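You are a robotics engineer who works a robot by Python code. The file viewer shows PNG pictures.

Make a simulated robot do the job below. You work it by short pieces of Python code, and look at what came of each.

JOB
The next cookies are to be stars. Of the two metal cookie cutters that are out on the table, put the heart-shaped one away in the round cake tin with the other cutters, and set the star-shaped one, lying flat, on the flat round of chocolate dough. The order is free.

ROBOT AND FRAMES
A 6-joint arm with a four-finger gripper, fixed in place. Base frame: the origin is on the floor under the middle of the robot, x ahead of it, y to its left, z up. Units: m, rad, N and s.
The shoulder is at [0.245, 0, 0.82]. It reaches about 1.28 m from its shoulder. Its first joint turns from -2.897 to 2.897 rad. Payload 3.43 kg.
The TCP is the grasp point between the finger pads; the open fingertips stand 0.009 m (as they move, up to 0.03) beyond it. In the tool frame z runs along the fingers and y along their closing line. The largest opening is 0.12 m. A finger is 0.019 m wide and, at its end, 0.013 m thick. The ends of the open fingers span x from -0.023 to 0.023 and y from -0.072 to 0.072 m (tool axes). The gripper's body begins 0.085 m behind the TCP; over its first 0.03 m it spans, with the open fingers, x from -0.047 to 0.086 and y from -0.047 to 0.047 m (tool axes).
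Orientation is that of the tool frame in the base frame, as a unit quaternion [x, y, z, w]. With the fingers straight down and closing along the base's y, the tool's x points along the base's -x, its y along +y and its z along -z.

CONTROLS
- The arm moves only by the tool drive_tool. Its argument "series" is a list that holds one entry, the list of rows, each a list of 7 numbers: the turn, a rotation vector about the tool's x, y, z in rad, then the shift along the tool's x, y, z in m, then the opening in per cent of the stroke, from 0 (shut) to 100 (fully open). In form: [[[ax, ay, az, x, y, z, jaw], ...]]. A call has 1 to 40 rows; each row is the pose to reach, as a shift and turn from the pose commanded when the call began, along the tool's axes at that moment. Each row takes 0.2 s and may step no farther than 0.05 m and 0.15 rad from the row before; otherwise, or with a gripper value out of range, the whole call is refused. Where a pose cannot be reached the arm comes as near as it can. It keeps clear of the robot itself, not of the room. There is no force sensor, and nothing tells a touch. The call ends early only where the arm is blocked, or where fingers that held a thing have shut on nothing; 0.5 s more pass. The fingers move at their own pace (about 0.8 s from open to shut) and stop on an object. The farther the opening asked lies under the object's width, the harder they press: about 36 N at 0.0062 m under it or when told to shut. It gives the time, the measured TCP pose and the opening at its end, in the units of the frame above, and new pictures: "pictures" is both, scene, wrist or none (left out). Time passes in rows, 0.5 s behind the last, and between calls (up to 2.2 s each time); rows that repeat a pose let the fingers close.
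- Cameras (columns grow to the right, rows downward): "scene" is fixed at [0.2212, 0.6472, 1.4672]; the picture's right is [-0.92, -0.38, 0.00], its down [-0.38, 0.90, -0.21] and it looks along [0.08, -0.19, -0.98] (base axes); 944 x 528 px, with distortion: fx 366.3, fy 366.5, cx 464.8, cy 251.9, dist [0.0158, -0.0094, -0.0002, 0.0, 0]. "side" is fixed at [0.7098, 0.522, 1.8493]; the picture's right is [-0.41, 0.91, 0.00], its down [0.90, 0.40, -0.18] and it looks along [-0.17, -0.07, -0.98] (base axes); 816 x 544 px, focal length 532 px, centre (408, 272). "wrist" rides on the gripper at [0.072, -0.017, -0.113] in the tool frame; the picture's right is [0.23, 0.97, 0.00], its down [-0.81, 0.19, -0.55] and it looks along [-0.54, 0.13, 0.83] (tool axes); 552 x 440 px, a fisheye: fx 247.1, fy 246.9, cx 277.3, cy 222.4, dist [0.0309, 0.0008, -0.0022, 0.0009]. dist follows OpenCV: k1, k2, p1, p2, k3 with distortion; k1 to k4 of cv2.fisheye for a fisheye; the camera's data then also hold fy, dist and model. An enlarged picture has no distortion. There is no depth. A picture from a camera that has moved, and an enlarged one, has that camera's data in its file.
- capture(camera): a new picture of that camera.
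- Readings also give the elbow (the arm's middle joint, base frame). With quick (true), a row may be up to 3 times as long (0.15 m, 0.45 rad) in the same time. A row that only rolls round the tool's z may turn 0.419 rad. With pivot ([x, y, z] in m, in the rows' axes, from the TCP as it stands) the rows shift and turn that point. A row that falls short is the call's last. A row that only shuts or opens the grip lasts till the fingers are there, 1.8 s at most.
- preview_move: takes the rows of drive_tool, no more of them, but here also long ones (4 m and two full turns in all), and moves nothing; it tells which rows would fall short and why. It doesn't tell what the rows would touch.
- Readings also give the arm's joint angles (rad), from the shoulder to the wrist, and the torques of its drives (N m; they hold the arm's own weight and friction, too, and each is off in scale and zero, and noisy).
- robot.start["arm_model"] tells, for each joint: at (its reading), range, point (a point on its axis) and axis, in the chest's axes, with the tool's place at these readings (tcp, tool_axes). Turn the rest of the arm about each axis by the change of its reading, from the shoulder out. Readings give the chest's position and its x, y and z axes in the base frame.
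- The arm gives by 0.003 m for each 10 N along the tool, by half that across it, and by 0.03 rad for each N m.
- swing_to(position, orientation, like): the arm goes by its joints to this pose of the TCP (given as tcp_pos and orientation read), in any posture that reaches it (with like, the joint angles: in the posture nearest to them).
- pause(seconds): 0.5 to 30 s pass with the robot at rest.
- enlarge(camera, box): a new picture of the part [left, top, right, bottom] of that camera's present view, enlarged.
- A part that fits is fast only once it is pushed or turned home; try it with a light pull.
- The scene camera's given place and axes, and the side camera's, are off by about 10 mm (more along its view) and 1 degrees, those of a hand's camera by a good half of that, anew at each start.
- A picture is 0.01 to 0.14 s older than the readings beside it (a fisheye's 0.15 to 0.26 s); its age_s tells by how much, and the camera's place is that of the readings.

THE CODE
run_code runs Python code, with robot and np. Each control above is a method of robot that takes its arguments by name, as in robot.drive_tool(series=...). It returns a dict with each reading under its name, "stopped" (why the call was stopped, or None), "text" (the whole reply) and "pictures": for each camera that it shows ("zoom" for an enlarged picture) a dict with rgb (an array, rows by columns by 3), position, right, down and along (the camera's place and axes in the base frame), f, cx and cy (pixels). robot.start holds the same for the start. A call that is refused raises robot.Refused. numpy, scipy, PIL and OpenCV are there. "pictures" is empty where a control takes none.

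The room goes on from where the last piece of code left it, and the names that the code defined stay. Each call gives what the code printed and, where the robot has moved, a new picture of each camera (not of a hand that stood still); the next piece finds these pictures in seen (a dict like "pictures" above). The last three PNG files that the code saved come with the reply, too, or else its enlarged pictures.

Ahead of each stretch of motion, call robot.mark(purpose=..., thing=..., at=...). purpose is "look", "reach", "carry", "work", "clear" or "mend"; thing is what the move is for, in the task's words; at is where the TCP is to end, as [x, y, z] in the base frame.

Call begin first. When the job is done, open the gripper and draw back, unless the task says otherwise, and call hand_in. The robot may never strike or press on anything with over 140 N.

Request:
begin()

```text
The code runs in /workdir/runs/start0.
t: 0.0
tcp_pos: [0.1423, 0.5687, 1.0161]
orientation: [-0.001, 1.0, 0.003, -0.003]
opening: 0.1199
joint angles: [-1.777, 0.082, 0.0, 1.698, -0.009, 1.571, 1.775]
joint torques: [1.55, -29.53, 0.05, -16.99, -0.09, -0.05, 0.0]
elbow: [0.2365, 0.0417, 1.3156]
chest position: [0.2557, 0.0001, 0.8169]
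chest axes: [[0.9999, 0.0004, -0.0132], [-0.0004, 1.0, -0.0001], [0.0132, 0.0001, 0.9999]]
at 0 s; pictures: scene, wrist, side
```

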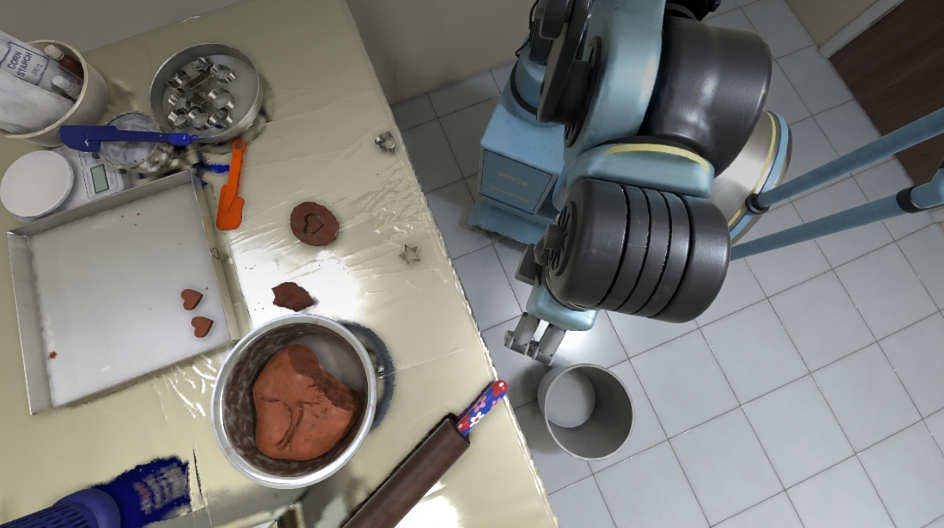

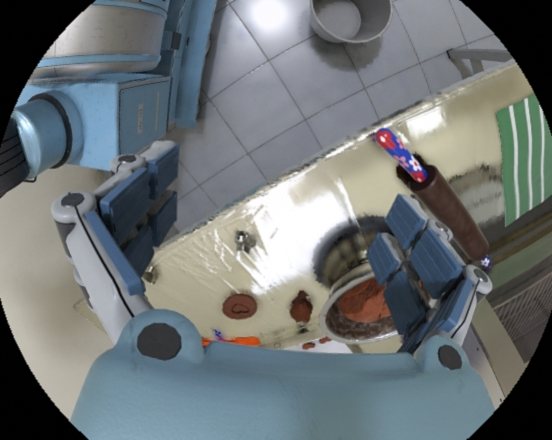

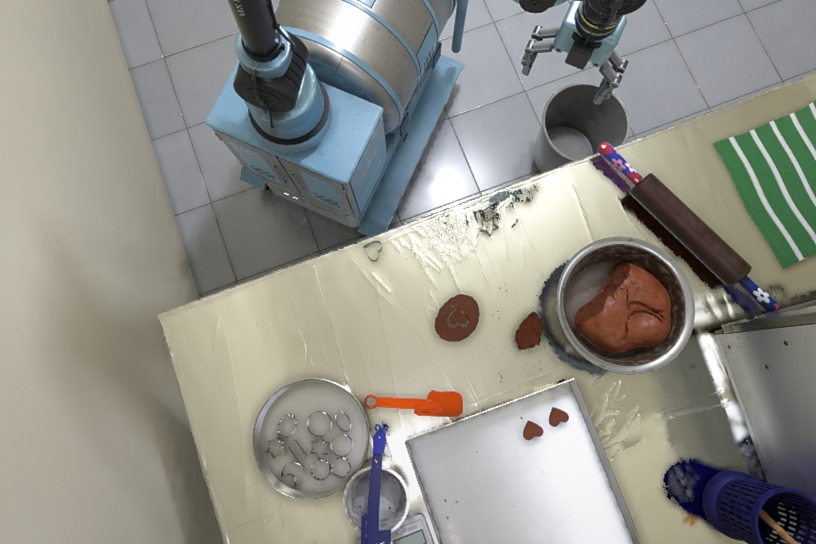

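```python
from PIL import Image
print(robot.start.keys())
for k,v in robot.start['pictures'].items():
    print(k,{a:(b if a!='rgb' else b.shape) for a,b in v.items()})
print(robot.start['arm_model'])
def save(rgb,name):
    Image.fromarray(np.asarray(rgb).astype(np.uint8)).save(name)
Z={}
for n,c,b in [('a','scene',[270,110,450,290]),('b','side',[340,170,540,360]),('c','side',[240,365,390,510])]:
    r=robot.enlarge(camera=c,box=b)
    z=r['pictures']['zoom']; Z[n]=z
    print({a:(b if a!='rgb' else b.shape) for a,b in z.items()})
    save(z['rgb'],n+'.png')
```

```text
dict_keys(['stopped', 'text', 't', 'tcp_pos', 'orientation', 'opening', 'joint angles', 'joint torques', 'elbow', 'chest position', 'chest axes', 'pictures', 'arm_model'])
scene {'position': array([0.2212, 0.6472, 1.4672]), 'right': array([-0.9231, -0.3846,  0.    ]), 'down': array([-0.3764,  0.9033, -0.2056]), 'along': array([ 0.0791, -0.1898, -0.9786]), 'f': 366.3, 'cx': 464.8, 'cy': 251.9, 'fy': 366.5, 'dist': array([ 0.0158, -0.0094, -0.0002,  0.    ,  0.    ]), 'model': 'radial', 'age_s': 0.027, 'rgb': (528, 944, 3)}
wrist {'position': array([0.0695, 0.5509, 1.1286]), 'right': array([-0.2322,  0.9726,  0.0033]), 'down': array([0.8132, 0.1922, 0.5494]), 'along': array([ 0.5338,  0.1302, -0.8356]), 'f': 247.1, 'cx': 277.3, 'cy': 222.4, 'fy': 246.9, 'dist': array([ 0.0309,  0.0008, -0.0022,  0.0009]), 'model': 'fisheye', 'age_s': 0.177, 'rgb': (440, 552, 3)}
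side {'position': array([0.7098, 0.522 , 1.8493]), 'right': array([-0.4106,  0.9118,  0.    ]), 'down': array([ 0.8965,  0.4037, -0.1826]), 'along': array([-0.1665, -0.075 , -0.9832]), 'f': 531.9, 'cx': 408.0, 'cy': 272.0, 'age_s': 0.053, 'rgb': (544, 816, 3)}
{'at': [-1.77622, 0.08273, 0.0, 1.69733, -0.00873, 1.57115, 1.775], 'range': [[-2.86234, 2.86234], [-0.90757, 1.46608], [0.0, 0.0], [0.48869, 2.9147], [-2.86234, 2.86234], [-2.00713, 2.00713], [-3.00197, 3.00197]], 'point': [[-0.0087, 0.0, -0.1566], [-0.0108, -0.0001, 0.0034], [-0.0153, 0.012, 0.1523], [-0.0258, 0.0402, 0.4997], [-0.1144, 0.4692, 0.4428], [-0.1348, 0.5671, 0.4426], [-0.1334, 0.5672, 0.3776]], 'axis': [[0.0132, 0.0001, -0.9999], [0.0, 0.0, 0.0], [0.0, 0.0, 0.0], [0.0, 0.0, 0.0], [-0.204, 0.979, -0.0026], [-0.9787, -0.204, -0.0217], [0.0218, 0.0015, -0.9998]], 'slides': [False, False, False, False, False, False, False], 'tcp': [-0.1295, 0.5675, 0.1996], 'tool_axes': [[-0.9998, -0.0013, -0.0218], [-0.0013, 1.0, 0.0015], [0.0218, 0.0015, -0.9998]]}
{'position': array([0.2212, 0.6472, 1.4672]), 'right': array([-0.9231, -0.3846,  0.    ]), 'down': array([-0.3764,  0.9033, -0.2056]), 'along': array([ 0.0791, -0.1898, -0.9786]), 'f': 1067.1, 'cx': 776.1, 'cy': 411.9, 'age_s': 0.027, 'rgb': (523, 944, 3)}
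{'position': array([0.7098, 0.522 , 1.8493]), 'right': array([-0.4106,  0.9118,  0.    ]), 'down': array([ 0.8965,  0.4037, -0.1826]), 'along': array([-0.1665, -0.075 , -0.9832]), 'f': 1522.9, 'cx': 316.4, 'cy': 292.0, 'age_s': 0.053, 'rgb': (544, 816, 3)}
{'position': array([0.7098, 0.522 , 1.8493]), 'right': array([-0.4106,  0.9118,  0.    ]), 'down': array([ 0.8965,  0.4037, -0.1826]), 'along': array([-0.1665, -0.075 , -0.9832]), 'f': 1995.6, 'cx': 756.9, 'cy': -348.9, 'age_s': 0.053, 'rgb': (544, 816, 3)}
at 0 s; pictures: a.png, b.png, c.png
```

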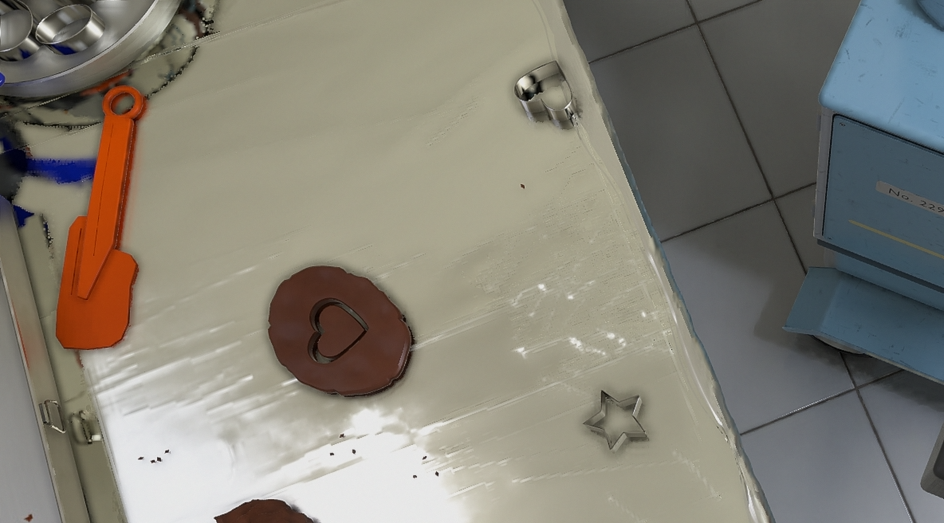

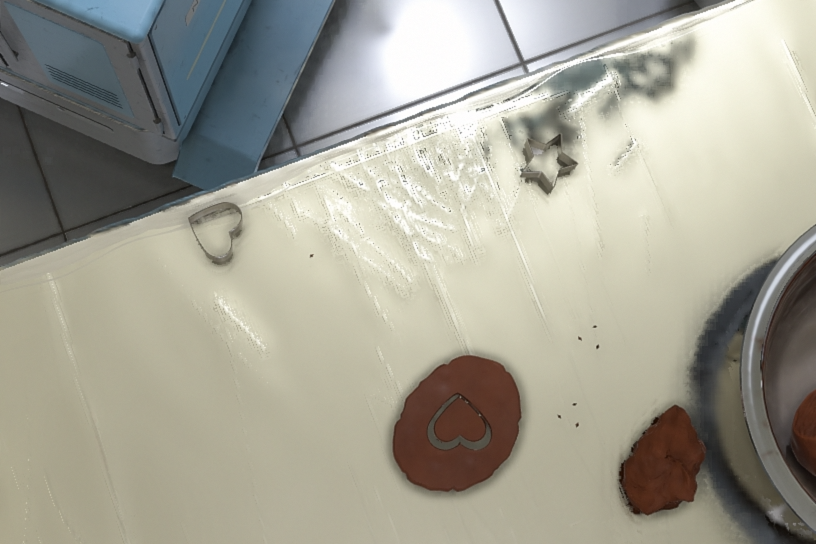

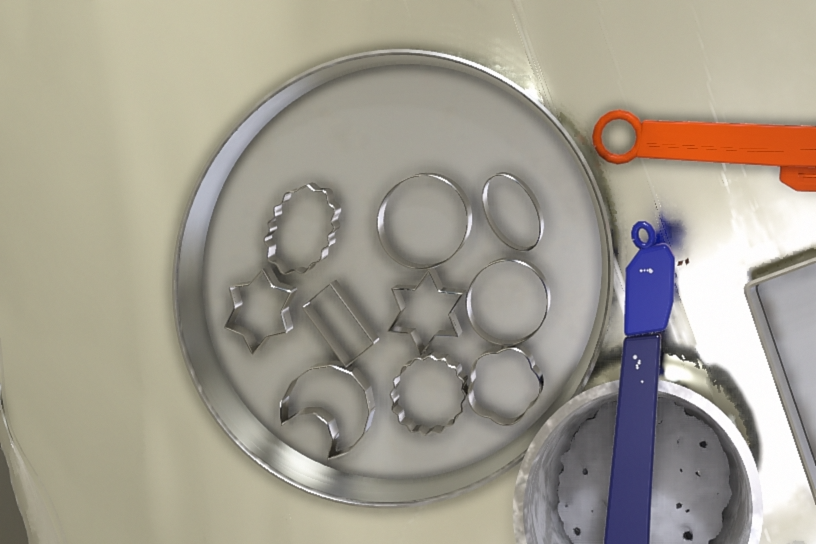

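```python
def zoom(n,c,cx,cy,w,sv=True):
    asp={'scene':528/944,'side':544/816,'wrist':440/552}[c]
    h=w*asp
    r=robot.enlarge(camera=c,box=[cx-w/2,cy-h/2,cx+w/2,cy+h/2])
    z=r['pictures']['zoom']; Z[n]=z
    print(n,{a:(b if a!='rgb' else b.shape) for a,b in z.items() if a in('f','cx','cy','rgb')})
    if sv: save(z['rgb'],n+'.png')
    return z
zoom('h1','scene',385,143,90);zoom('h2','side',373,251,70);zoom('s1','scene',410,254,80);
```

```text
h1 {'f': 3805.6, 'cx': 1299.2, 'cy': 1389.3, 'rgb': (523, 944, 3)}
h2 {'f': 6200.6, 'cx': 816.0, 'cy': 516.8, 'rgb': (544, 816, 3)}
s1 {'f': 4278.5, 'cx': 1111.4, 'cy': 236.9, 'rgb': (523, 944, 3)}
at 0 s; pictures: h1.png, h2.png, s1.png
```

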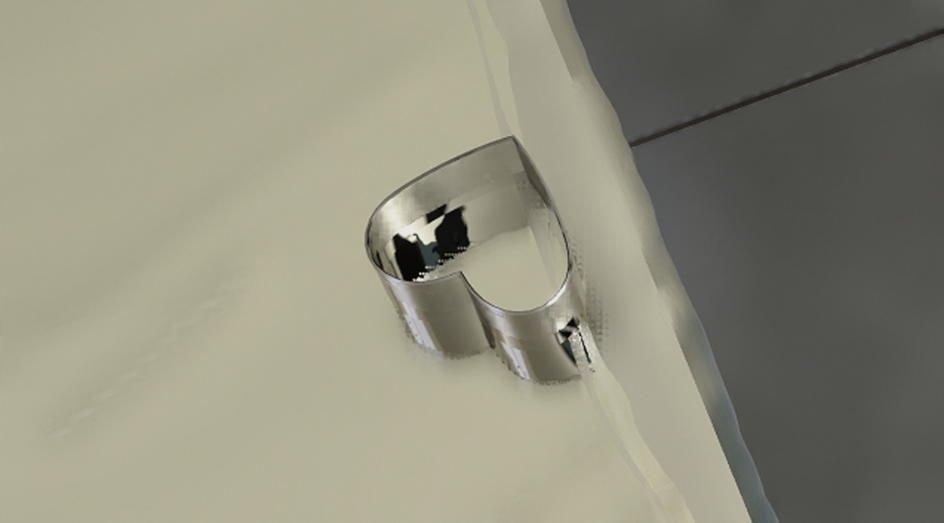

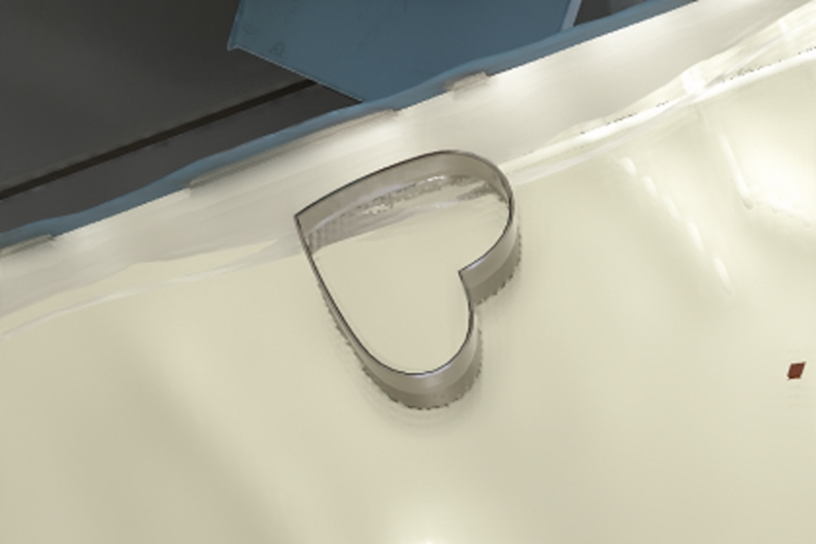

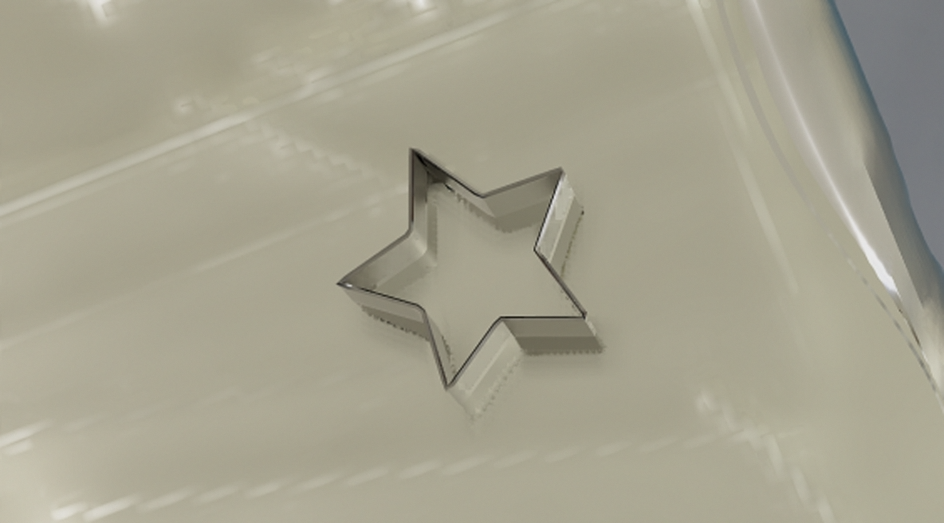

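```python
zoom('s2','side',488,226,70);zoom('d1','scene',315,224,120);zoom('d2','side',457,318,100);
```

```text
s2 {'f': 6200.6, 'cx': -524.6, 'cy': 808.2, 'rgb': (544, 816, 3)}
d1 {'f': 2854.2, 'cx': 1635.0, 'cy': 478.2, 'rgb': (523, 944, 3)}
d2 {'f': 4340.4, 'cx': 8.2, 'cy': -103.4, 'rgb': (544, 816, 3)}
at 0 s; pictures: s2.png, d1.png, d2.png
```

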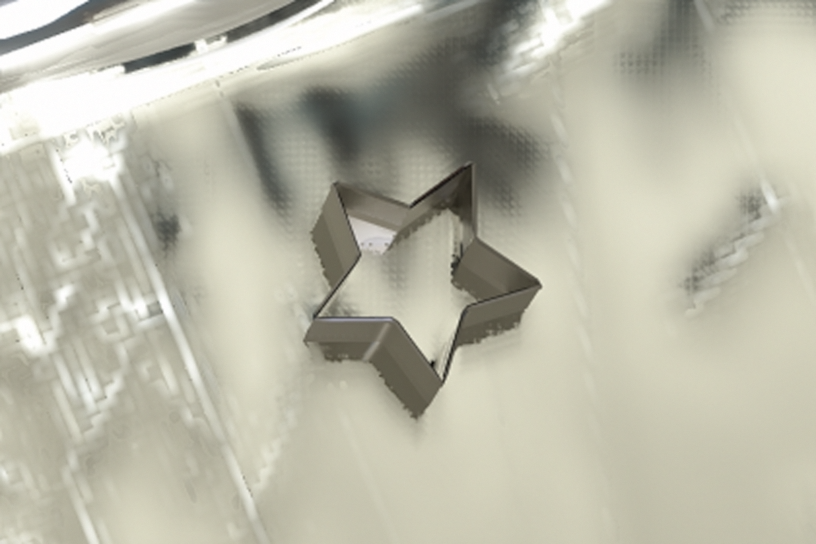

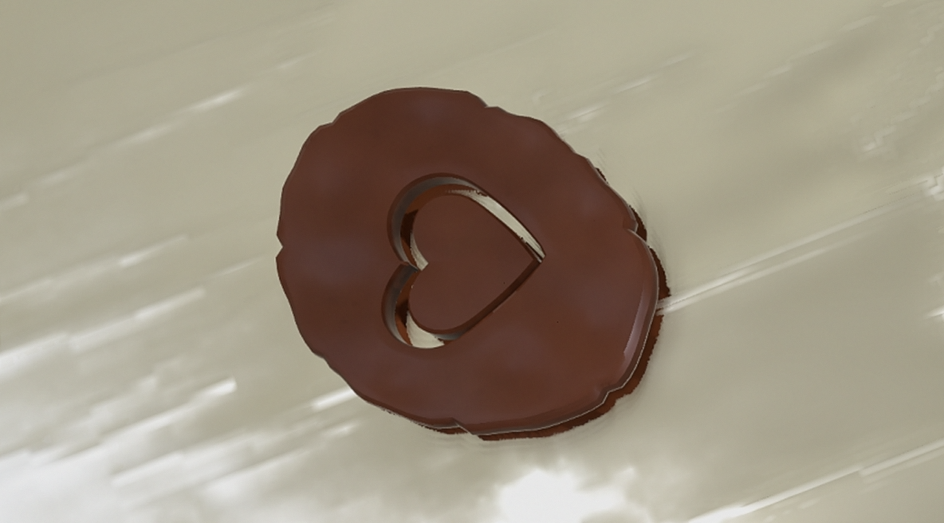

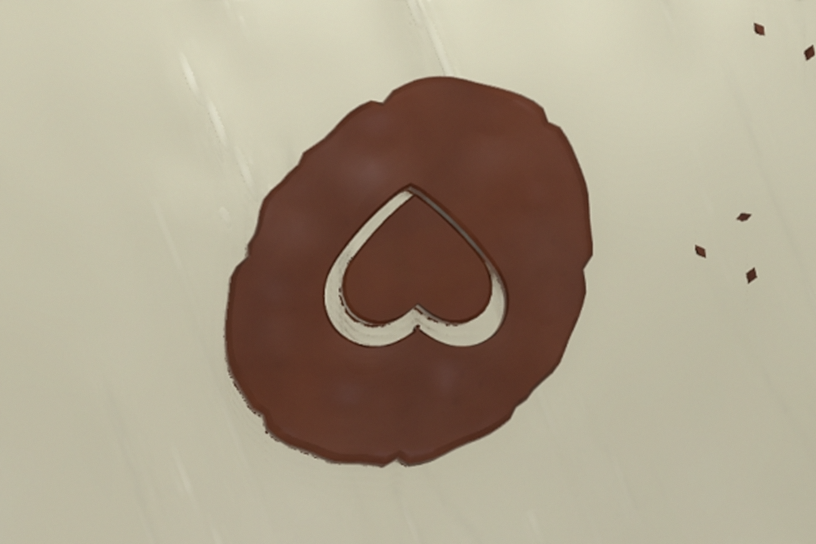

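```python
zoom('t1','scene',207,95,230);zoom('w1','wrist',243,240,60);zoom('w2','wrist',205,285,160);
```

```text
t1 {'f': 1494.8, 'cx': 1519.0, 'cy': 897.8, 'rgb': (523, 944, 3)}
w1 {'f': 2059.2, 'cx': 569.5, 'cy': 124.8, 'rgb': (552, 552, 3)}
w2 {'f': 686.4, 'cx': 528.6, 'cy': 58.1, 'rgb': (552, 552, 3)}
at 0 s; pictures: t1.png, w1.png, w2.png
```

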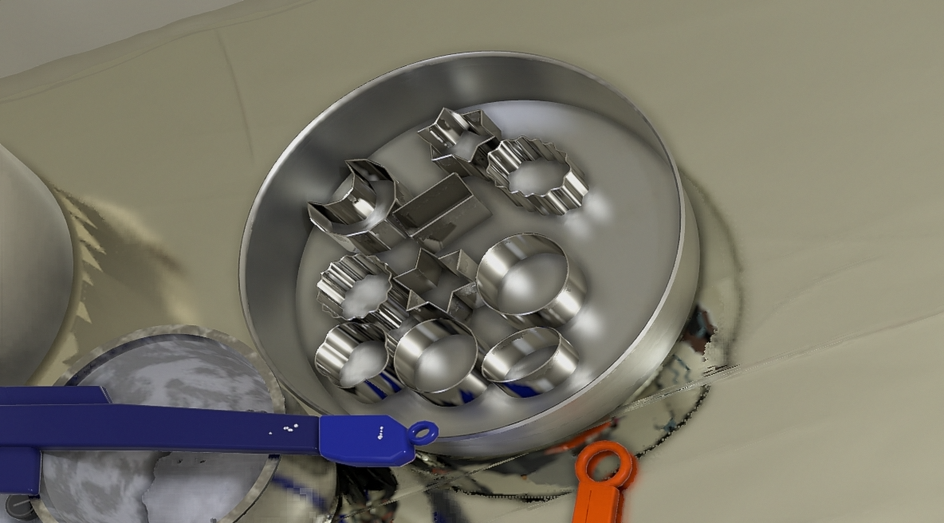

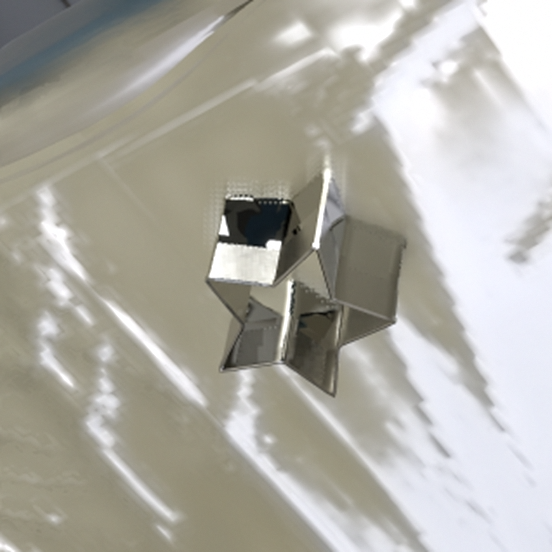

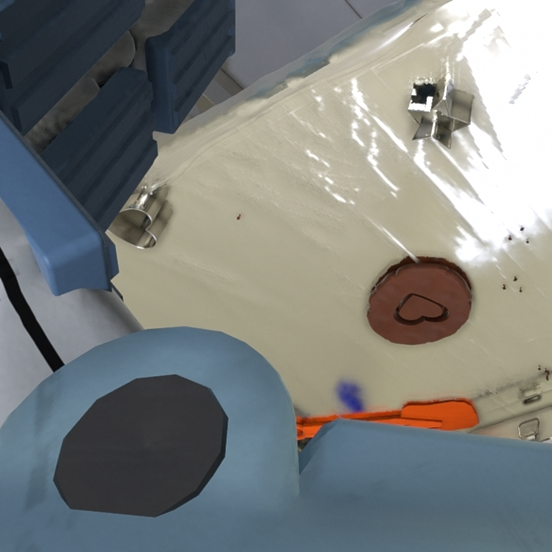

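```python
def ray(z,u,v):
    d=np.array(z['along'])+np.array(z['right'])*(u-z['cx'])/z['f']+np.array(z['down'])*(v-z['cy'])/z['f']
    return np.array(z['position']),d/np.linalg.norm(d)
def tri(obs):
    A=np.zeros((3,3));b=np.zeros(3);rs=[]
    for n,u,v in obs:
        o,d=ray(Z[n],u,v);M=np.eye(3)-np.outer(d,d);A+=M;b+=M@o;rs.append((o,M))
    p=np.linalg.solve(A,b)
    return p,[np.linalg.norm(M@(p-o)) for o,M in rs]
np.set_printoptions(precision=4,suppress=True)
P={'htip':[('h1',514,136),('h2',294,215)],'hnotch':[('h1',461,272),('h2',459,271)],
'sA':[('s1',412,148),('s2',314,317),('w1',220,370)],
'sB':[('s1',562,168),('s2',335,182),('w1',207,281)],
'sC':[('s1',585,317),('s2',471,163),('w1',316,247)],
'sD':[('s1',447,388),('s2',541,286),('w1',396,320)],
'sE':[('s1',337,284),('s2',442,381),('w1',333,396)],
'dtip':[('d1',545,258),('d2',410,184)],'dn1':[('d1',281,247),('d2',398,460)],'dn2':[('d1',632,231),('d2',383,102)],
'oring':[('t1',605,465),('c',619,136)],'bring':[('t1',422,433),('c',643,234)],
'moon':[('t1',307,203),('c',329,457)]}
for k,v in P.items():
    p,e=tri(v);print(k,p,np.array(e), tri(v[:2])[0])
zoom('w3','wrist',150,272,45);zoom('w4','wrist',255,298,90);zoom('w5','wrist',300,320,110);
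```

```text
htip [0.518  0.3361 0.7784] [0.0027 0.0027] [0.518  0.3361 0.7784]
hnotch [0.5151 0.367  0.7785] [0.0026 0.0026] [0.5151 0.367  0.7785]
sA [0.3861 0.5428 0.7691] [0.0053 0.004  0.0039] [0.3877 0.5424 0.7821]
sB [0.3615 0.5364 0.7691] [0.0054 0.0039 0.004 ] [0.3635 0.5361 0.7826]
sC [0.3477 0.5579 0.7679] [0.0056 0.0042 0.0043] [0.35   0.5571 0.7817]
sD [0.3637 0.5782 0.7683] [0.0057 0.0041 0.0048] [0.3659 0.5768 0.7824]
sE [0.3877 0.5688 0.7695] [0.0055 0.0042 0.0043] [0.3894 0.5677 0.7828]
dtip [0.5533 0.5635 0.772 ] [0.0025 0.0025] [0.5533 0.5635 0.772 ]
dn1 [0.617  0.5872 0.7711] [0.0018 0.0018] [0.617  0.5872 0.7711]
dn2 [0.5368 0.5488 0.7707] [0.0021 0.0021] [0.5368 0.5488 0.7707]
oring [0.7941 0.4812 0.7671] [0.0013 0.0013] [0.7941 0.4812 0.7671]
bring [0.8267 0.5148 0.8328] [0.0018 0.0018] [0.8267 0.5148 0.8328]
moon [0.9959 0.4153 0.7845] [0.0017 0.0017] [0.9959 0.4153 0.7845]
w3 {'f': 2059.2, 'cx': 1463.1, 'cy': -190.8, 'rgb': (552, 552, 3)}
w4 {'f': 1393.9, 'cx': 415.1, 'cy': -181.3, 'rgb': (552, 552, 3)}
w5 {'f': 1086.0, 'cx': 158.6, 'cy': -202.6, 'rgb': (552, 552, 3)}
at 0 s; pictures: w3.png, w4.png, w5.png
```

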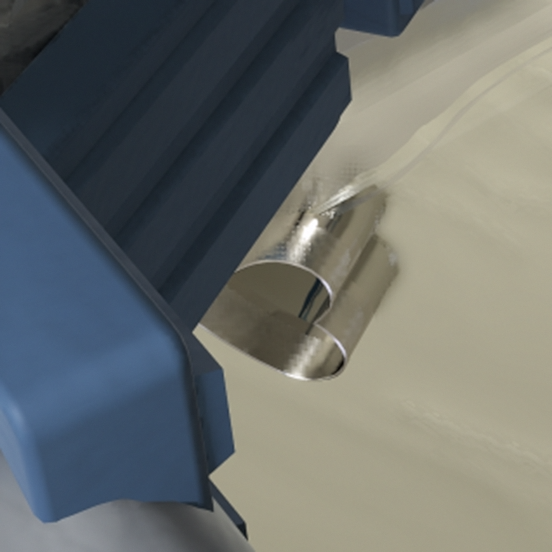

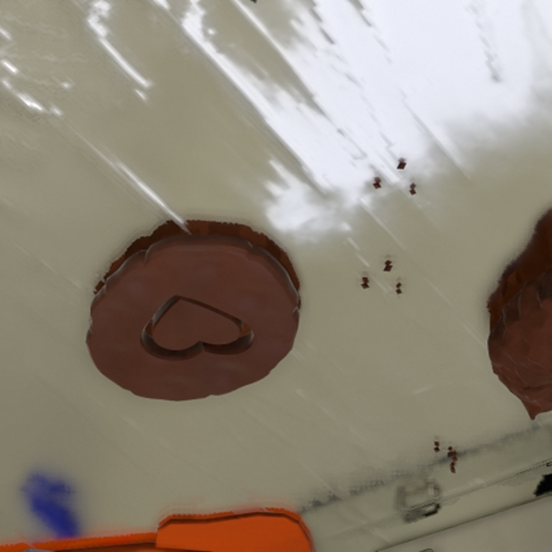

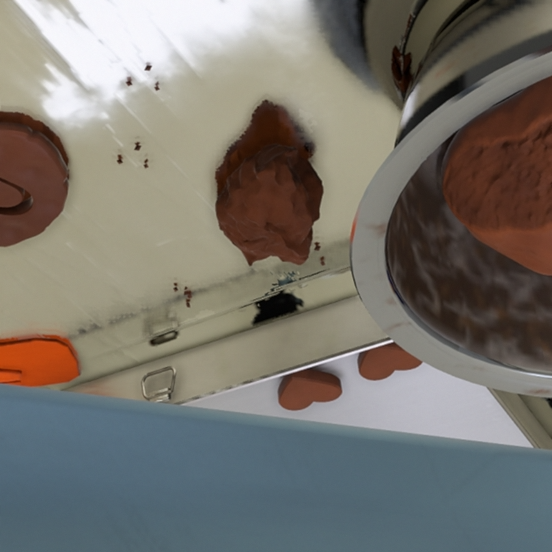

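```python
zoom('g1','side',575,60,160);zoom('g2','scene',545,320,160);zoom('g3','wrist',276,230,440);
```

```text
g1 {'f': 2712.7, 'cx': -443.7, 'cy': 1353.2, 'rgb': (544, 816, 3)}
g2 {'f': 2147.4, 'cx': 3.1, 'cy': -137.2, 'rgb': (523, 944, 3)}
g3 {'f': 149.2, 'cx': 319.8, 'cy': 231.9, 'rgb': (552, 552, 3)}
at 0 s; pictures: g1.png, g2.png, g3.png
```

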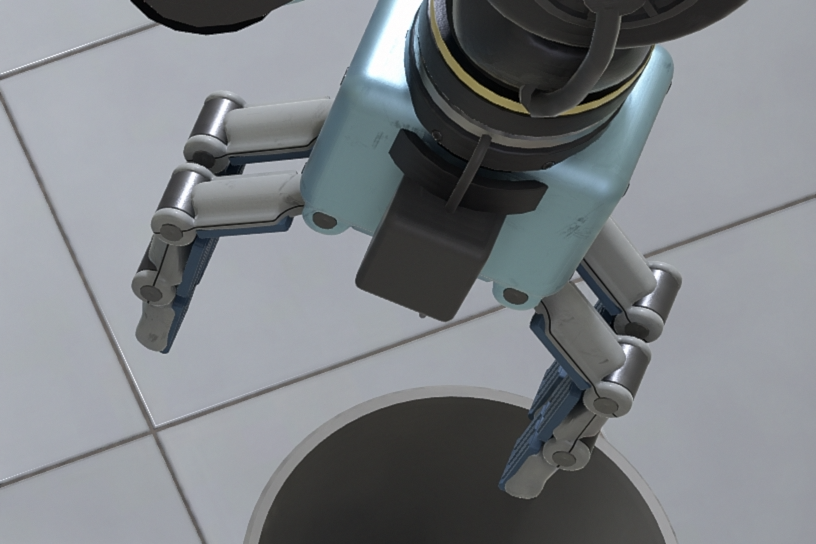

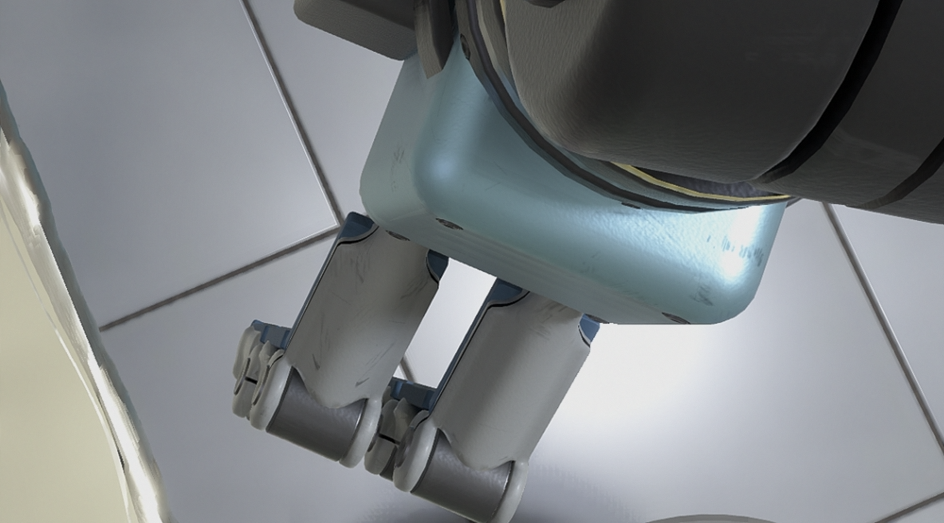

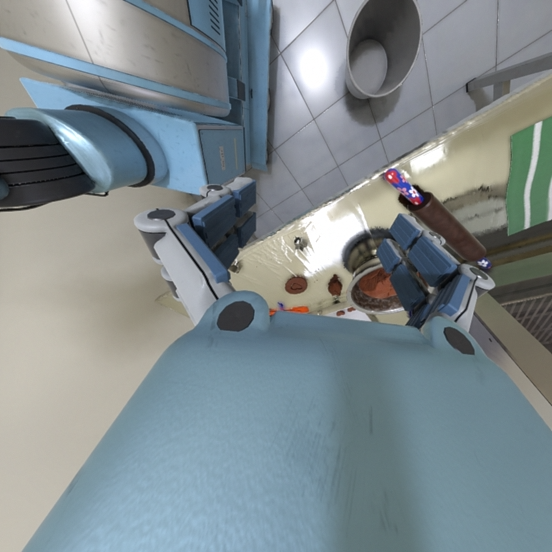

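```python
zoom('g4','wrist',130,215,170);zoom('g5','wrist',420,265,170);
r=robot.capture(camera='wrist');W0=r['pictures']['wrist']
import cv2
save(cv2.resize(W0['rgb'],None,fx=2,fy=2,interpolation=cv2.INTER_CUBIC),'w0.png')
```

```text
g4 {'f': 499.5, 'cx': 680.2, 'cy': 298.8, 'rgb': (552, 552, 3)}
g5 {'f': 481.8, 'cx': -114.9, 'cy': 147.8, 'rgb': (552, 552, 3)}
at 0 s; pictures: g4.png, g5.png, w0.png
```

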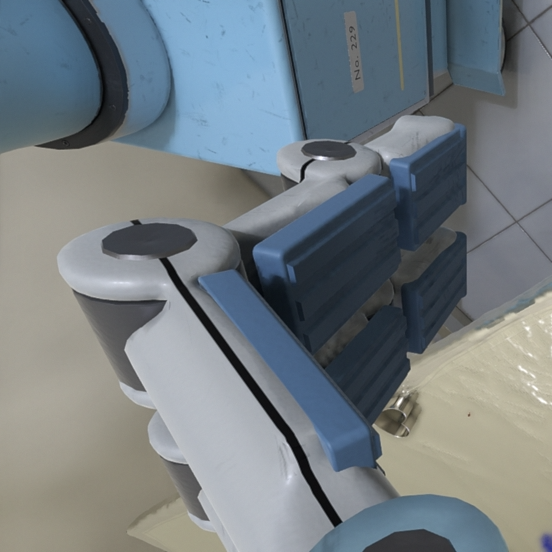

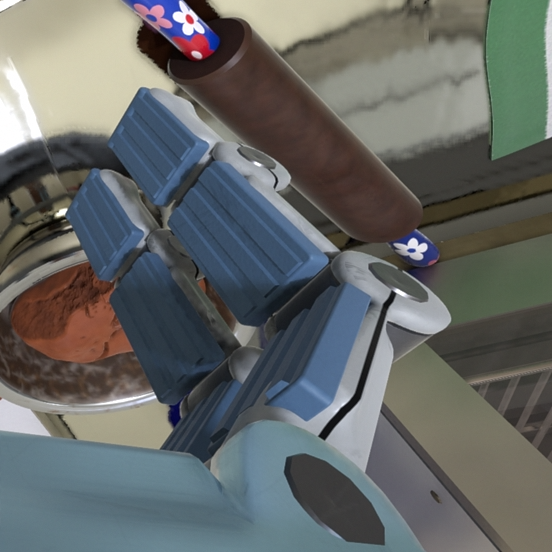

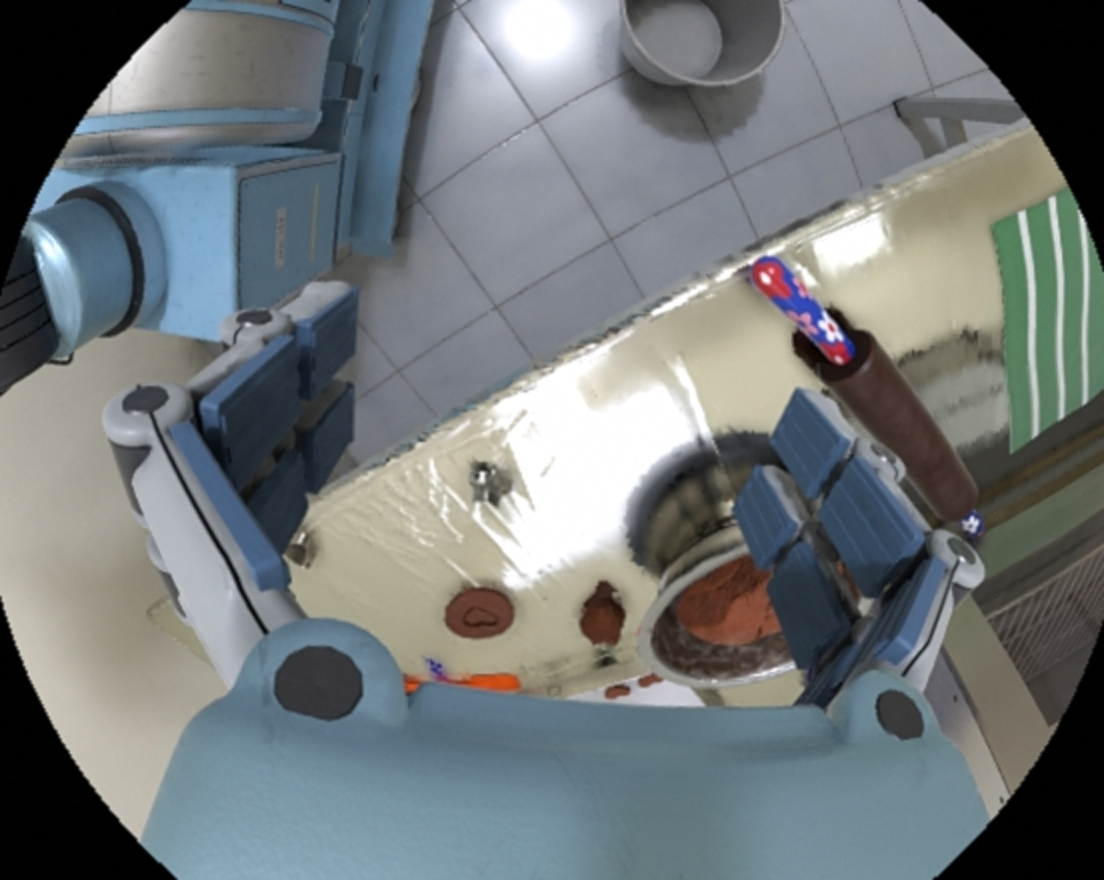

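```python
def onz(n,u,v,z):
    o,d=ray(Z[n],u,v);return o+d*(z-o[2])/d[2]
for o in [('a',697,22),('a',774,198),('a',856,388),('g2',338,227),('b',524,67),('b',65,238),('g1',153,430)]:
    print(o,onz(*o,0))
zoom('f1','wrist',285,115,200);zoom('f2','side',500,120,330);zoom('f3','scene',620,380,420);
```

```text
('a', 697, 22) [ 0.6841 -0.1507  0.    ]
('a', 774, 198) [0.4659 0.0679 0.    ]
('a', 856, 388) [0.2489 0.2874 0.    ]
('g2', 338, 227) [0.0349 0.5074 0.    ]
('b', 524, 67) [0.0234 0.502  0.    ]
('b', 65, 238) [0.4627 0.0679 0.    ]
('g1', 153, 430) [-0.4184  0.4983  0.    ]
f1 {'f': 523.7, 'cx': 251.7, 'cy': 566.4, 'rgb': (552, 552, 3)}
f2 {'f': 1315.3, 'cx': 180.5, 'cy': 647.9, 'rgb': (544, 816, 3)}
f3 {'f': 818.2, 'cx': 126.5, 'cy': -23.8, 'rgb': (523, 944, 3)}
at 0 s; pictures: f1.png, f2.png, f3.png
```

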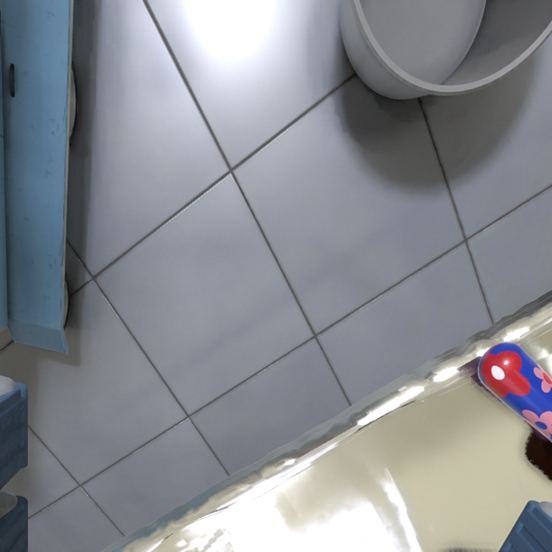

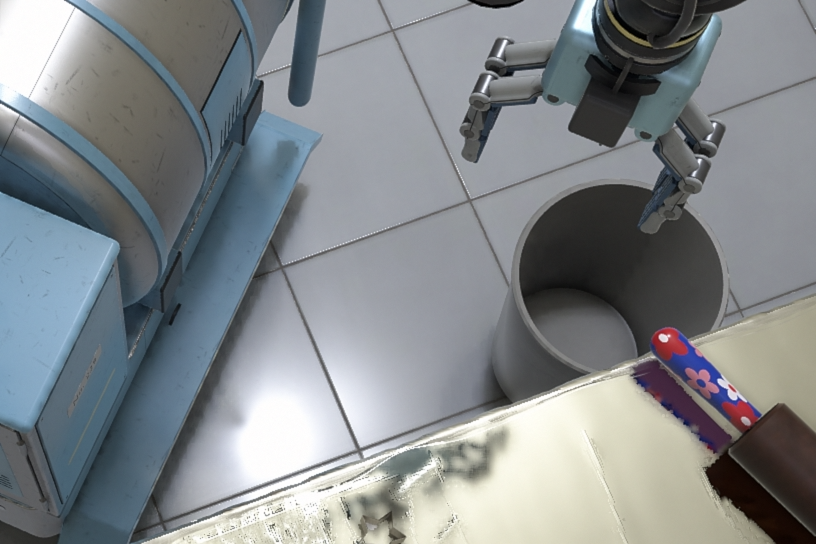

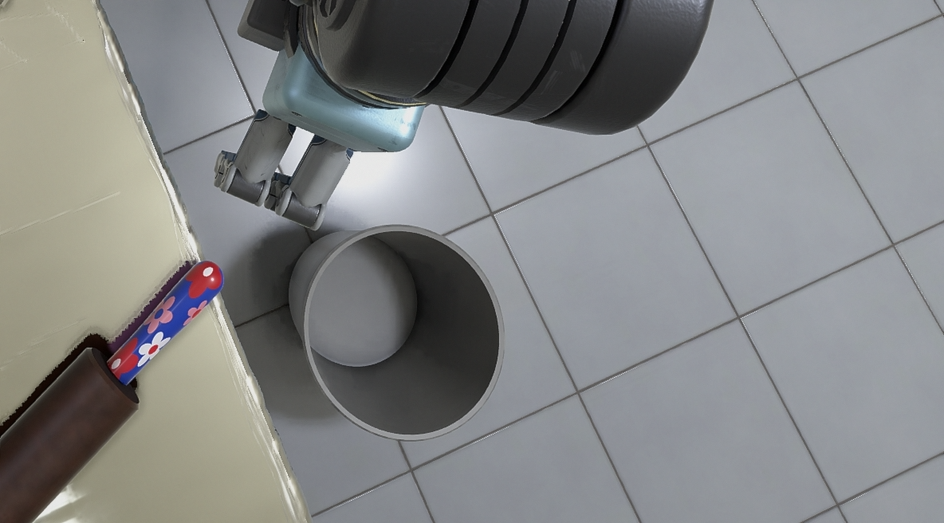

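```python
FL=[('a',697,22),('a',774,198),('a',856,388),('g2',338,227),('b',524,67),('b',65,238),('g1',153,430),
('f1',231,171),('f1',93,278),('f1',316,336),('f1',189,416),('f1',80,485),('f1',466,240),
('f2',393,30),('f2',470,201),('f2',282,267),('f2',360,452),('f2',162,523),('f2',740,310),
('f3',493,213),('f3',647,145),('f3',798,78),('f3',578,392),('f3',739,317),('f3',894,244),('f3',412,469),('f3',838,503)]
for o in FL:
    p=onz(*o,0); d=p[:2]-np.array([0.03,0.505])
    print(o,p,np.round([(d[0]+d[1])/.44,(d[0]-d[1])/.44],2))
print(tri([('f1',498,373),('f2',664,338),('f3',207,271)]))
```

```text
('a', 697, 22) [ 0.6841 -0.1507  0.    ] [-0.    2.98]
('a', 774, 198) [0.4659 0.0679 0.    ] [-0.    1.98]
('a', 856, 388) [0.2489 0.2874 0.    ] [0.   0.99]
('g2', 338, 227) [0.0349 0.5074 0.    ] [0.02 0.01]
('b', 524, 67) [0.0234 0.502  0.    ] [-0.02 -0.01]
('b', 65, 238) [0.4627 0.0679 0.    ] [-0.01  1.98]
('g1', 153, 430) [-0.4184  0.4983  0.    ] [-1.03 -1.  ]
('f1', 231, 171) [0.0054 0.5027 0.    ] [-0.06 -0.05]
('f1', 93, 278) [0.2244 0.283  0.    ] [-0.06  0.95]
('f1', 316, 336) [0.2241 0.7239 0.    ] [ 0.94 -0.06]
('f1', 189, 416) [0.4421 0.5038 0.    ] [0.93 0.94]
('f1', 80, 485) [0.6613 0.2834 0.    ] [0.93 1.94]
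('f1', 466, 240) [0.0042 0.9426 0.    ] [ 0.94 -1.05]
('f2', 393, 30) [-0.6379  0.2802 -0.    ] [-2.03 -1.01]
('f2', 470, 201) [-0.4174  0.499   0.    ] [-1.03 -1.  ]
('f2', 282, 267) [-0.2002  0.2804  0.    ] [-1.03 -0.01]
('f2', 360, 452) [0.021  0.5013 0.    ] [-0.03 -0.01]
('f2', 162, 523) [0.2391 0.2804 0.    ] [-0.04  0.99]
('f2', 740, 310) [-0.4189  0.9351  0.    ] [-0.04 -2.  ]
('f3', 493, 213) [-0.4054  0.505   0.    ] [-0.99 -0.99]
('f3', 647, 145) [-0.6206  0.2907  0.    ] [-1.97 -0.99]
('f3', 798, 78) [-0.8386  0.0729  0.    ] [-2.96 -0.99]
('f3', 578, 392) [-0.6208  0.7244 -0.    ] [-0.98 -1.98]
('f3', 739, 317) [-0.8386  0.5073  0.    ] [-1.97 -1.98]
('f3', 894, 244) [-1.0554  0.2896  0.    ] [-2.96 -1.98]
('f3', 412, 469) [-0.4039  0.9401  0.    ] [ 0.   -1.97]
('f3', 838, 503) [-1.0545  0.7229  0.    ] [-1.97 -2.96]
(array([0.1177, 0.7111, 0.7949]), [np.float64(0.010008007430671276), np.float64(0.004057700951437069), np.float64(0.009433570537715616)])
at 0 s; pictures: none, as the robot has not moved
```

```python
from scipy.spatial.transform import Rotation as Rot
from scipy.optimize import least_squares
S0=robot.start
def pose_of(r): return np.array(r['tcp_pos'],float),Rot.from_quat(r['orientation']).as_matrix()
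def camname(z):
    p=np.array(z['position'])
    if np.linalg.norm(p-[0.2212,0.6472,1.4672])<1e-3: return 'scene'
    if np.linalg.norm(p-[0.7098,0.522,1.8493])<1e-3: return 'side'
    return 'wrist'
TP={n:pose_of(S0) for n in Z}
CI={'scene':0,'side':1,'wrist':2}
CAL=np.zeros((3,6))
def campose(z,cal=None):
    cal=CAL if cal is None else cal
    c=cal[CI[camname(z)]]
    R=np.array([z['right'],z['down'],z['along']]).T
    return np.array(z['position'])+R@c[:3], R@Rot.from_rotvec(c[3:]).as_matrix()
def proj(z,p,cal=None):
    o,R=campose(z,cal);q=(np.asarray(p)-o)@R
    return np.stack([z['cx']+z['f']*q[...,0]/q[...,2],z['cy']+z['f']*q[...,1]/q[...,2]],-1)
def ray(z,u,v):
    o,R=campose(z);d=R@np.array([(u-z['cx'])/z['f'],(v-z['cy'])/z['f'],1]);return o,d/np.linalg.norm(d)
P['hnotch']=[('h1',461,272),('h2',459,271),('w3',315,322)]
P['dtip']=[('d1',545,258),('d2',410,184),('w4',175,295)]
P['pin']=[('f1',498,373),('f2',664,338),('f3',207,271)]
CR={'c1':[('b',580,338),('w4',377,185),('a',425,457)],'c2':[('b',595,326),('w4',402,166),('a',437,473)],
'c3':[('b',597,346),('w4',412,191),('a',415,476)],'c4':[('b',575,404),('w4',388,268),('a',354,451)],
'c5':[('b',560,416),('w4',365,284),('a',342,435)],'c6':[('b',577,425),('w4',398,291),('a',332,454)],'c7':[('b',311,255),('a',522,186),('w2',239,217)]}
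P.update(CR)
GI=[]
for o in FL:
    p=onz(*o,0); d=p[:2]-np.array([0.03,0.505]);GI.append(np.round([(d[0]+d[1])/.44,(d[0]-d[1])/.44]))
# tool-fixed symmetric points: name -> (init, prior sigma), obs (pic,u,v,sx,sy)
TF={'to':([0.022,0.06,0.009],[0.0015,0.001,0.0015],[('g4',466,126,1,-1),('g4',467,293,-1,-1),('g5',140,88,1,1),('g5',67,213,-1,1)]),
'ti':([0.005,0.06,0.009],[0.0015,0.001,0.0015],[('g4',467,200,1,-1),('g4',466,234,-1,-1),('g5',108,142,1,1),('g5',93,168,-1,1)]),
'j2':([0.025,0.07,-0.05],[.02]*3,[('g4',149,240,1,-1),('g5',398,281,1,1),('g1',173,232,-1,-1),('g1',605,405,-1,1)]),
'j3':([0.023,0.07,-0.015],[.02]*3,[('g4',328,149,1,-1),('g5',257,158,1,1),('g1',153,293,-1,-1),('g1',565,461,-1,1)])}
def bundle(verbose=True):
    global CAL,PT,TFV
    names=list(P); tn=list(TF)
    x0=np.concatenate([CAL.ravel(),[0.03,0.505,0,0.218,0.0]]+[tri(P[k])[0] for k in names]+[TF[k][0] for k in tn])
    def res(x,lab=None):
        cal=x[:18].reshape(3,6);g=x[18:23];pts=x[23:23+3*len(names)].reshape(-1,3);tf=x[23+3*len(names):].reshape(-1,3)
        out=[]
        def add(r,l):
            out.append(np.atleast_1d(r))
            if lab is not None: lab.append((l,np.round(r,1)))
        sg=np.array([[.007,.007,.012,.012,.012,.012]]*2+[[.004,.004,.006,.007,.007,.007]])
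        add((cal/sg).ravel(),'prior'); add(g[2]/0.003,'floorz')
        def sig(z): return max(1.0,z['f']/2500)
        for o,ij in zip(FL,GI):
            c,s=np.cos(g[4]),np.sin(g[4]);a=g[3]*(ij[0]+ij[1]);b=g[3]*(ij[0]-ij[1])
            p=np.array([g[0]+c*a-s*b,g[1]+s*a+c*b,g[2]])
            add((proj(Z[o[0]],p,cal)-o[1:])/1.2,o)
        for k,p in zip(names,pts):
            for o in P[k]: add((proj(Z[o[0]],p,cal)-o[1:])/sig(Z[o[0]]),(k,o))
        for k,p in zip(tn,tf):
            add((p-TF[k][0])/TF[k][1],k)
            for n,u,v,sx,sy in TF[k][2]:
                t,R=TP[n]
                add((proj(Z[n],t+R@(p*[sx,sy,1]),cal)-[u,v])/2.5,(k,n,u,v))
        return np.concatenate(out)
    s=least_squares(res,x0,loss='soft_l1',x_scale=0.01)
    x=s.x;CAL=x[:18].reshape(3,6)
    cov=np.linalg.inv(s.jac.T@s.jac);sd=np.sqrt(np.diag(cov))
    PT=dict(zip(names,x[23:23+3*len(names)].reshape(-1,3)));TFV=dict(zip(tn,x[23+3*len(names):].reshape(-1,3)))
    lab=[];res(x,lab)
    print('cost',s.cost,len(s.fun)-len(x));print(CAL);print(x[18:23])
    for i,k in enumerate(names): print(k,PT[k],sd[23+3*i:26+3*i])
    print(TFV)
    for l,r in lab:
        if np.abs(r).max()>2: print(l,r)
bundle()
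```

```text
cost 27.435722371378795 133
[[ 0.0047  0.0009 -0.0058 -0.002   0.0017 -0.0029]
 [ 0.0029 -0.0037 -0.002  -0.004   0.0011  0.0001]
 [-0.0048  0.0038  0.0093 -0.0078  0.0025  0.0018]]
[ 0.0217  0.5063 -0.0003  0.2187  0.0015]
htip [0.5154 0.3372 0.7757] [0.0025 0.0018 0.002 ]
hnotch [0.5125 0.3682 0.7758] [0.0025 0.0017 0.0018]
sA [0.3841 0.5444 0.7764] [0.0018 0.001  0.0017]
sB [0.3595 0.5382 0.777 ] [0.0017 0.001  0.0017]
sC [0.3459 0.5593 0.7762] [0.0016 0.0009 0.0017]
sD [0.3619 0.5793 0.7759] [0.0017 0.001  0.0017]
sE [0.3858 0.57   0.7765] [0.0018 0.001  0.0017]
dtip [0.5511 0.5659 0.7681] [0.0026 0.0014 0.0018]
dn1 [0.6154 0.5901 0.7665] [0.003  0.0015 0.0021]
dn2 [0.5346 0.5513 0.7659] [0.0025 0.0013 0.002 ]
oring [0.7935 0.4835 0.7635] [0.0039 0.002  0.0024]
bring [0.8261 0.5173 0.8303] [0.0041 0.002  0.0022]
moon [0.9966 0.4174 0.7814] [0.0049 0.0025 0.0026]
pin [0.1196 0.7103 0.8019] [0.0009 0.0011 0.0021]
c1 [0.4774 0.6309 0.7626] [0.0023 0.0013 0.0018]
c2 [0.4649 0.6376 0.7629] [0.0022 0.0013 0.0018]
c3 [0.4779 0.6447 0.7625] [0.0023 0.0013 0.0019]
c4 [0.5233 0.6457 0.7627] [0.0025 0.0014 0.0019]
c5 [0.5358 0.6391 0.7621] [0.0026 0.0014 0.0019]
c6 [0.5364 0.6529 0.7624] [0.0026 0.0014 0.0019]
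c7 [0.5016 0.4288 0.7615] [0.0025 0.0015 0.0021]
{'to': array([0.0229, 0.0599, 0.0089]), 'ti': array([0.0048, 0.06  , 0.0092]), 'j2': array([ 0.0246,  0.0728, -0.0554]), 'j3': array([ 0.0245,  0.0723, -0.0214])}
('g2', 338, 227) [ 4.6 -0.3]
('b', 524, 67) [-0.5 -2.5]
('b', 65, 238) [-1.4 -3.9]
('dtip', ('d1', 545, 258)) [ 0.1 -2.5]
at 0 s; pictures: none, as the robot has not moved
```

```python
def topview(n,c,half,z,px=700,grid=0.01):
    # picture: right = +y, down = +x
    a=np.linspace(-half,half,px);Y,X=np.meshgrid(a+c[1],a+c[0])
    uv=proj(Z[n],np.stack([X,Y,np.full_like(X,z)],-1)).astype(np.float32)
    im=cv2.remap(np.ascontiguousarray(Z[n]['rgb']),uv[...,0],uv[...,1],cv2.INTER_CUBIC)
    f=lambda p:(int(round((p[1]-c[1]+half)/(2*half)*(px-1))),int(round((p[0]-c[0]+half)/(2*half)*(px-1))))
    ov=im.copy()
    for g in np.arange(np.ceil((c[0]-half)/grid),(c[0]+half)/grid)*grid:
        v=f([g,0])[1];cv2.line(ov,(0,v),(px,v),(0,255,255),1);cv2.putText(im,'%.2f'%g,(0,v),0,.4,(0,0,255));cv2.putText(ov,'%.2f'%g,(0,v),0,.4,(0,0,255))
    for g in np.arange(np.ceil((c[1]-half)/grid),(c[1]+half)/grid)*grid:
        u=f([0,g])[0];cv2.line(ov,(u,0),(u,px),(0,255,255),1);cv2.putText(im,'%.2f'%g,(u,10),0,.4,(0,0,255));cv2.putText(ov,'%.2f'%g,(u,10),0,.4,(0,0,255))
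    return cv2.addWeighted(im,.75,ov,.25,0),f
im,f=topview('d2',[0.572,0.574],0.065,0.767);save(im,'td.png')
im,f=topview('c',[0.915,0.41],0.14,0.778,px=900,grid=0.02);save(im,'tt.png')
zoom('d3','wrist',240,306,45)
# tin rim fit
rim=[('c',400,49),('c',176,280),('c',610,275),('c',400,502),('c',240,124),('c',545,112),('c',236,434),
('t1',490,52),('t1',240,272),('t1',682,195),('t1',620,361),('t1',480,435),('t1',330,113),('t1',620,96),('t1',290,388)]
def rr(x): return [np.linalg.norm(onz(*o,x[2])[:2]-x[:2])-x[3] for o in rim]
s=least_squares(rr,[0.9,0.41,0.81,0.11]);print(s.x,s.fun);TIN=s.x
sc=np.mean([PT['s'+k] for k in 'ABCDE'],0);print(sc)
for k in 'ABCDE':
    d=PT['s'+k]-sc;print(k,np.degrees(np.arctan2(d[1],d[0])),np.hypot(d[0],d[1]))
```

```text
d3 {'f': 2059.2, 'cx': 606.5, 'cy': -459.0, 'rgb': (552, 552, 3)}
[0.9    0.4088 0.7913 0.111 ] [ 0.001   0.0004 -0.0007 -0.     -0.0004 -0.001  -0.0009  0.0009  0.0014
  0.0008  0.0002 -0.0001 -0.0012 -0.0009  0.0005]
[0.3674 0.5583 0.7764]
A -39.707089589768145 0.02163142712551566
B -111.47363641121676 0.02158146071419019
C 177.10916664139378 0.021554736392810837
D 104.80078117303263 0.021802341280001518
E 32.59532770128024 0.021787395527647347
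at 0 s; pictures: td.png, tt.png, d3.png
```

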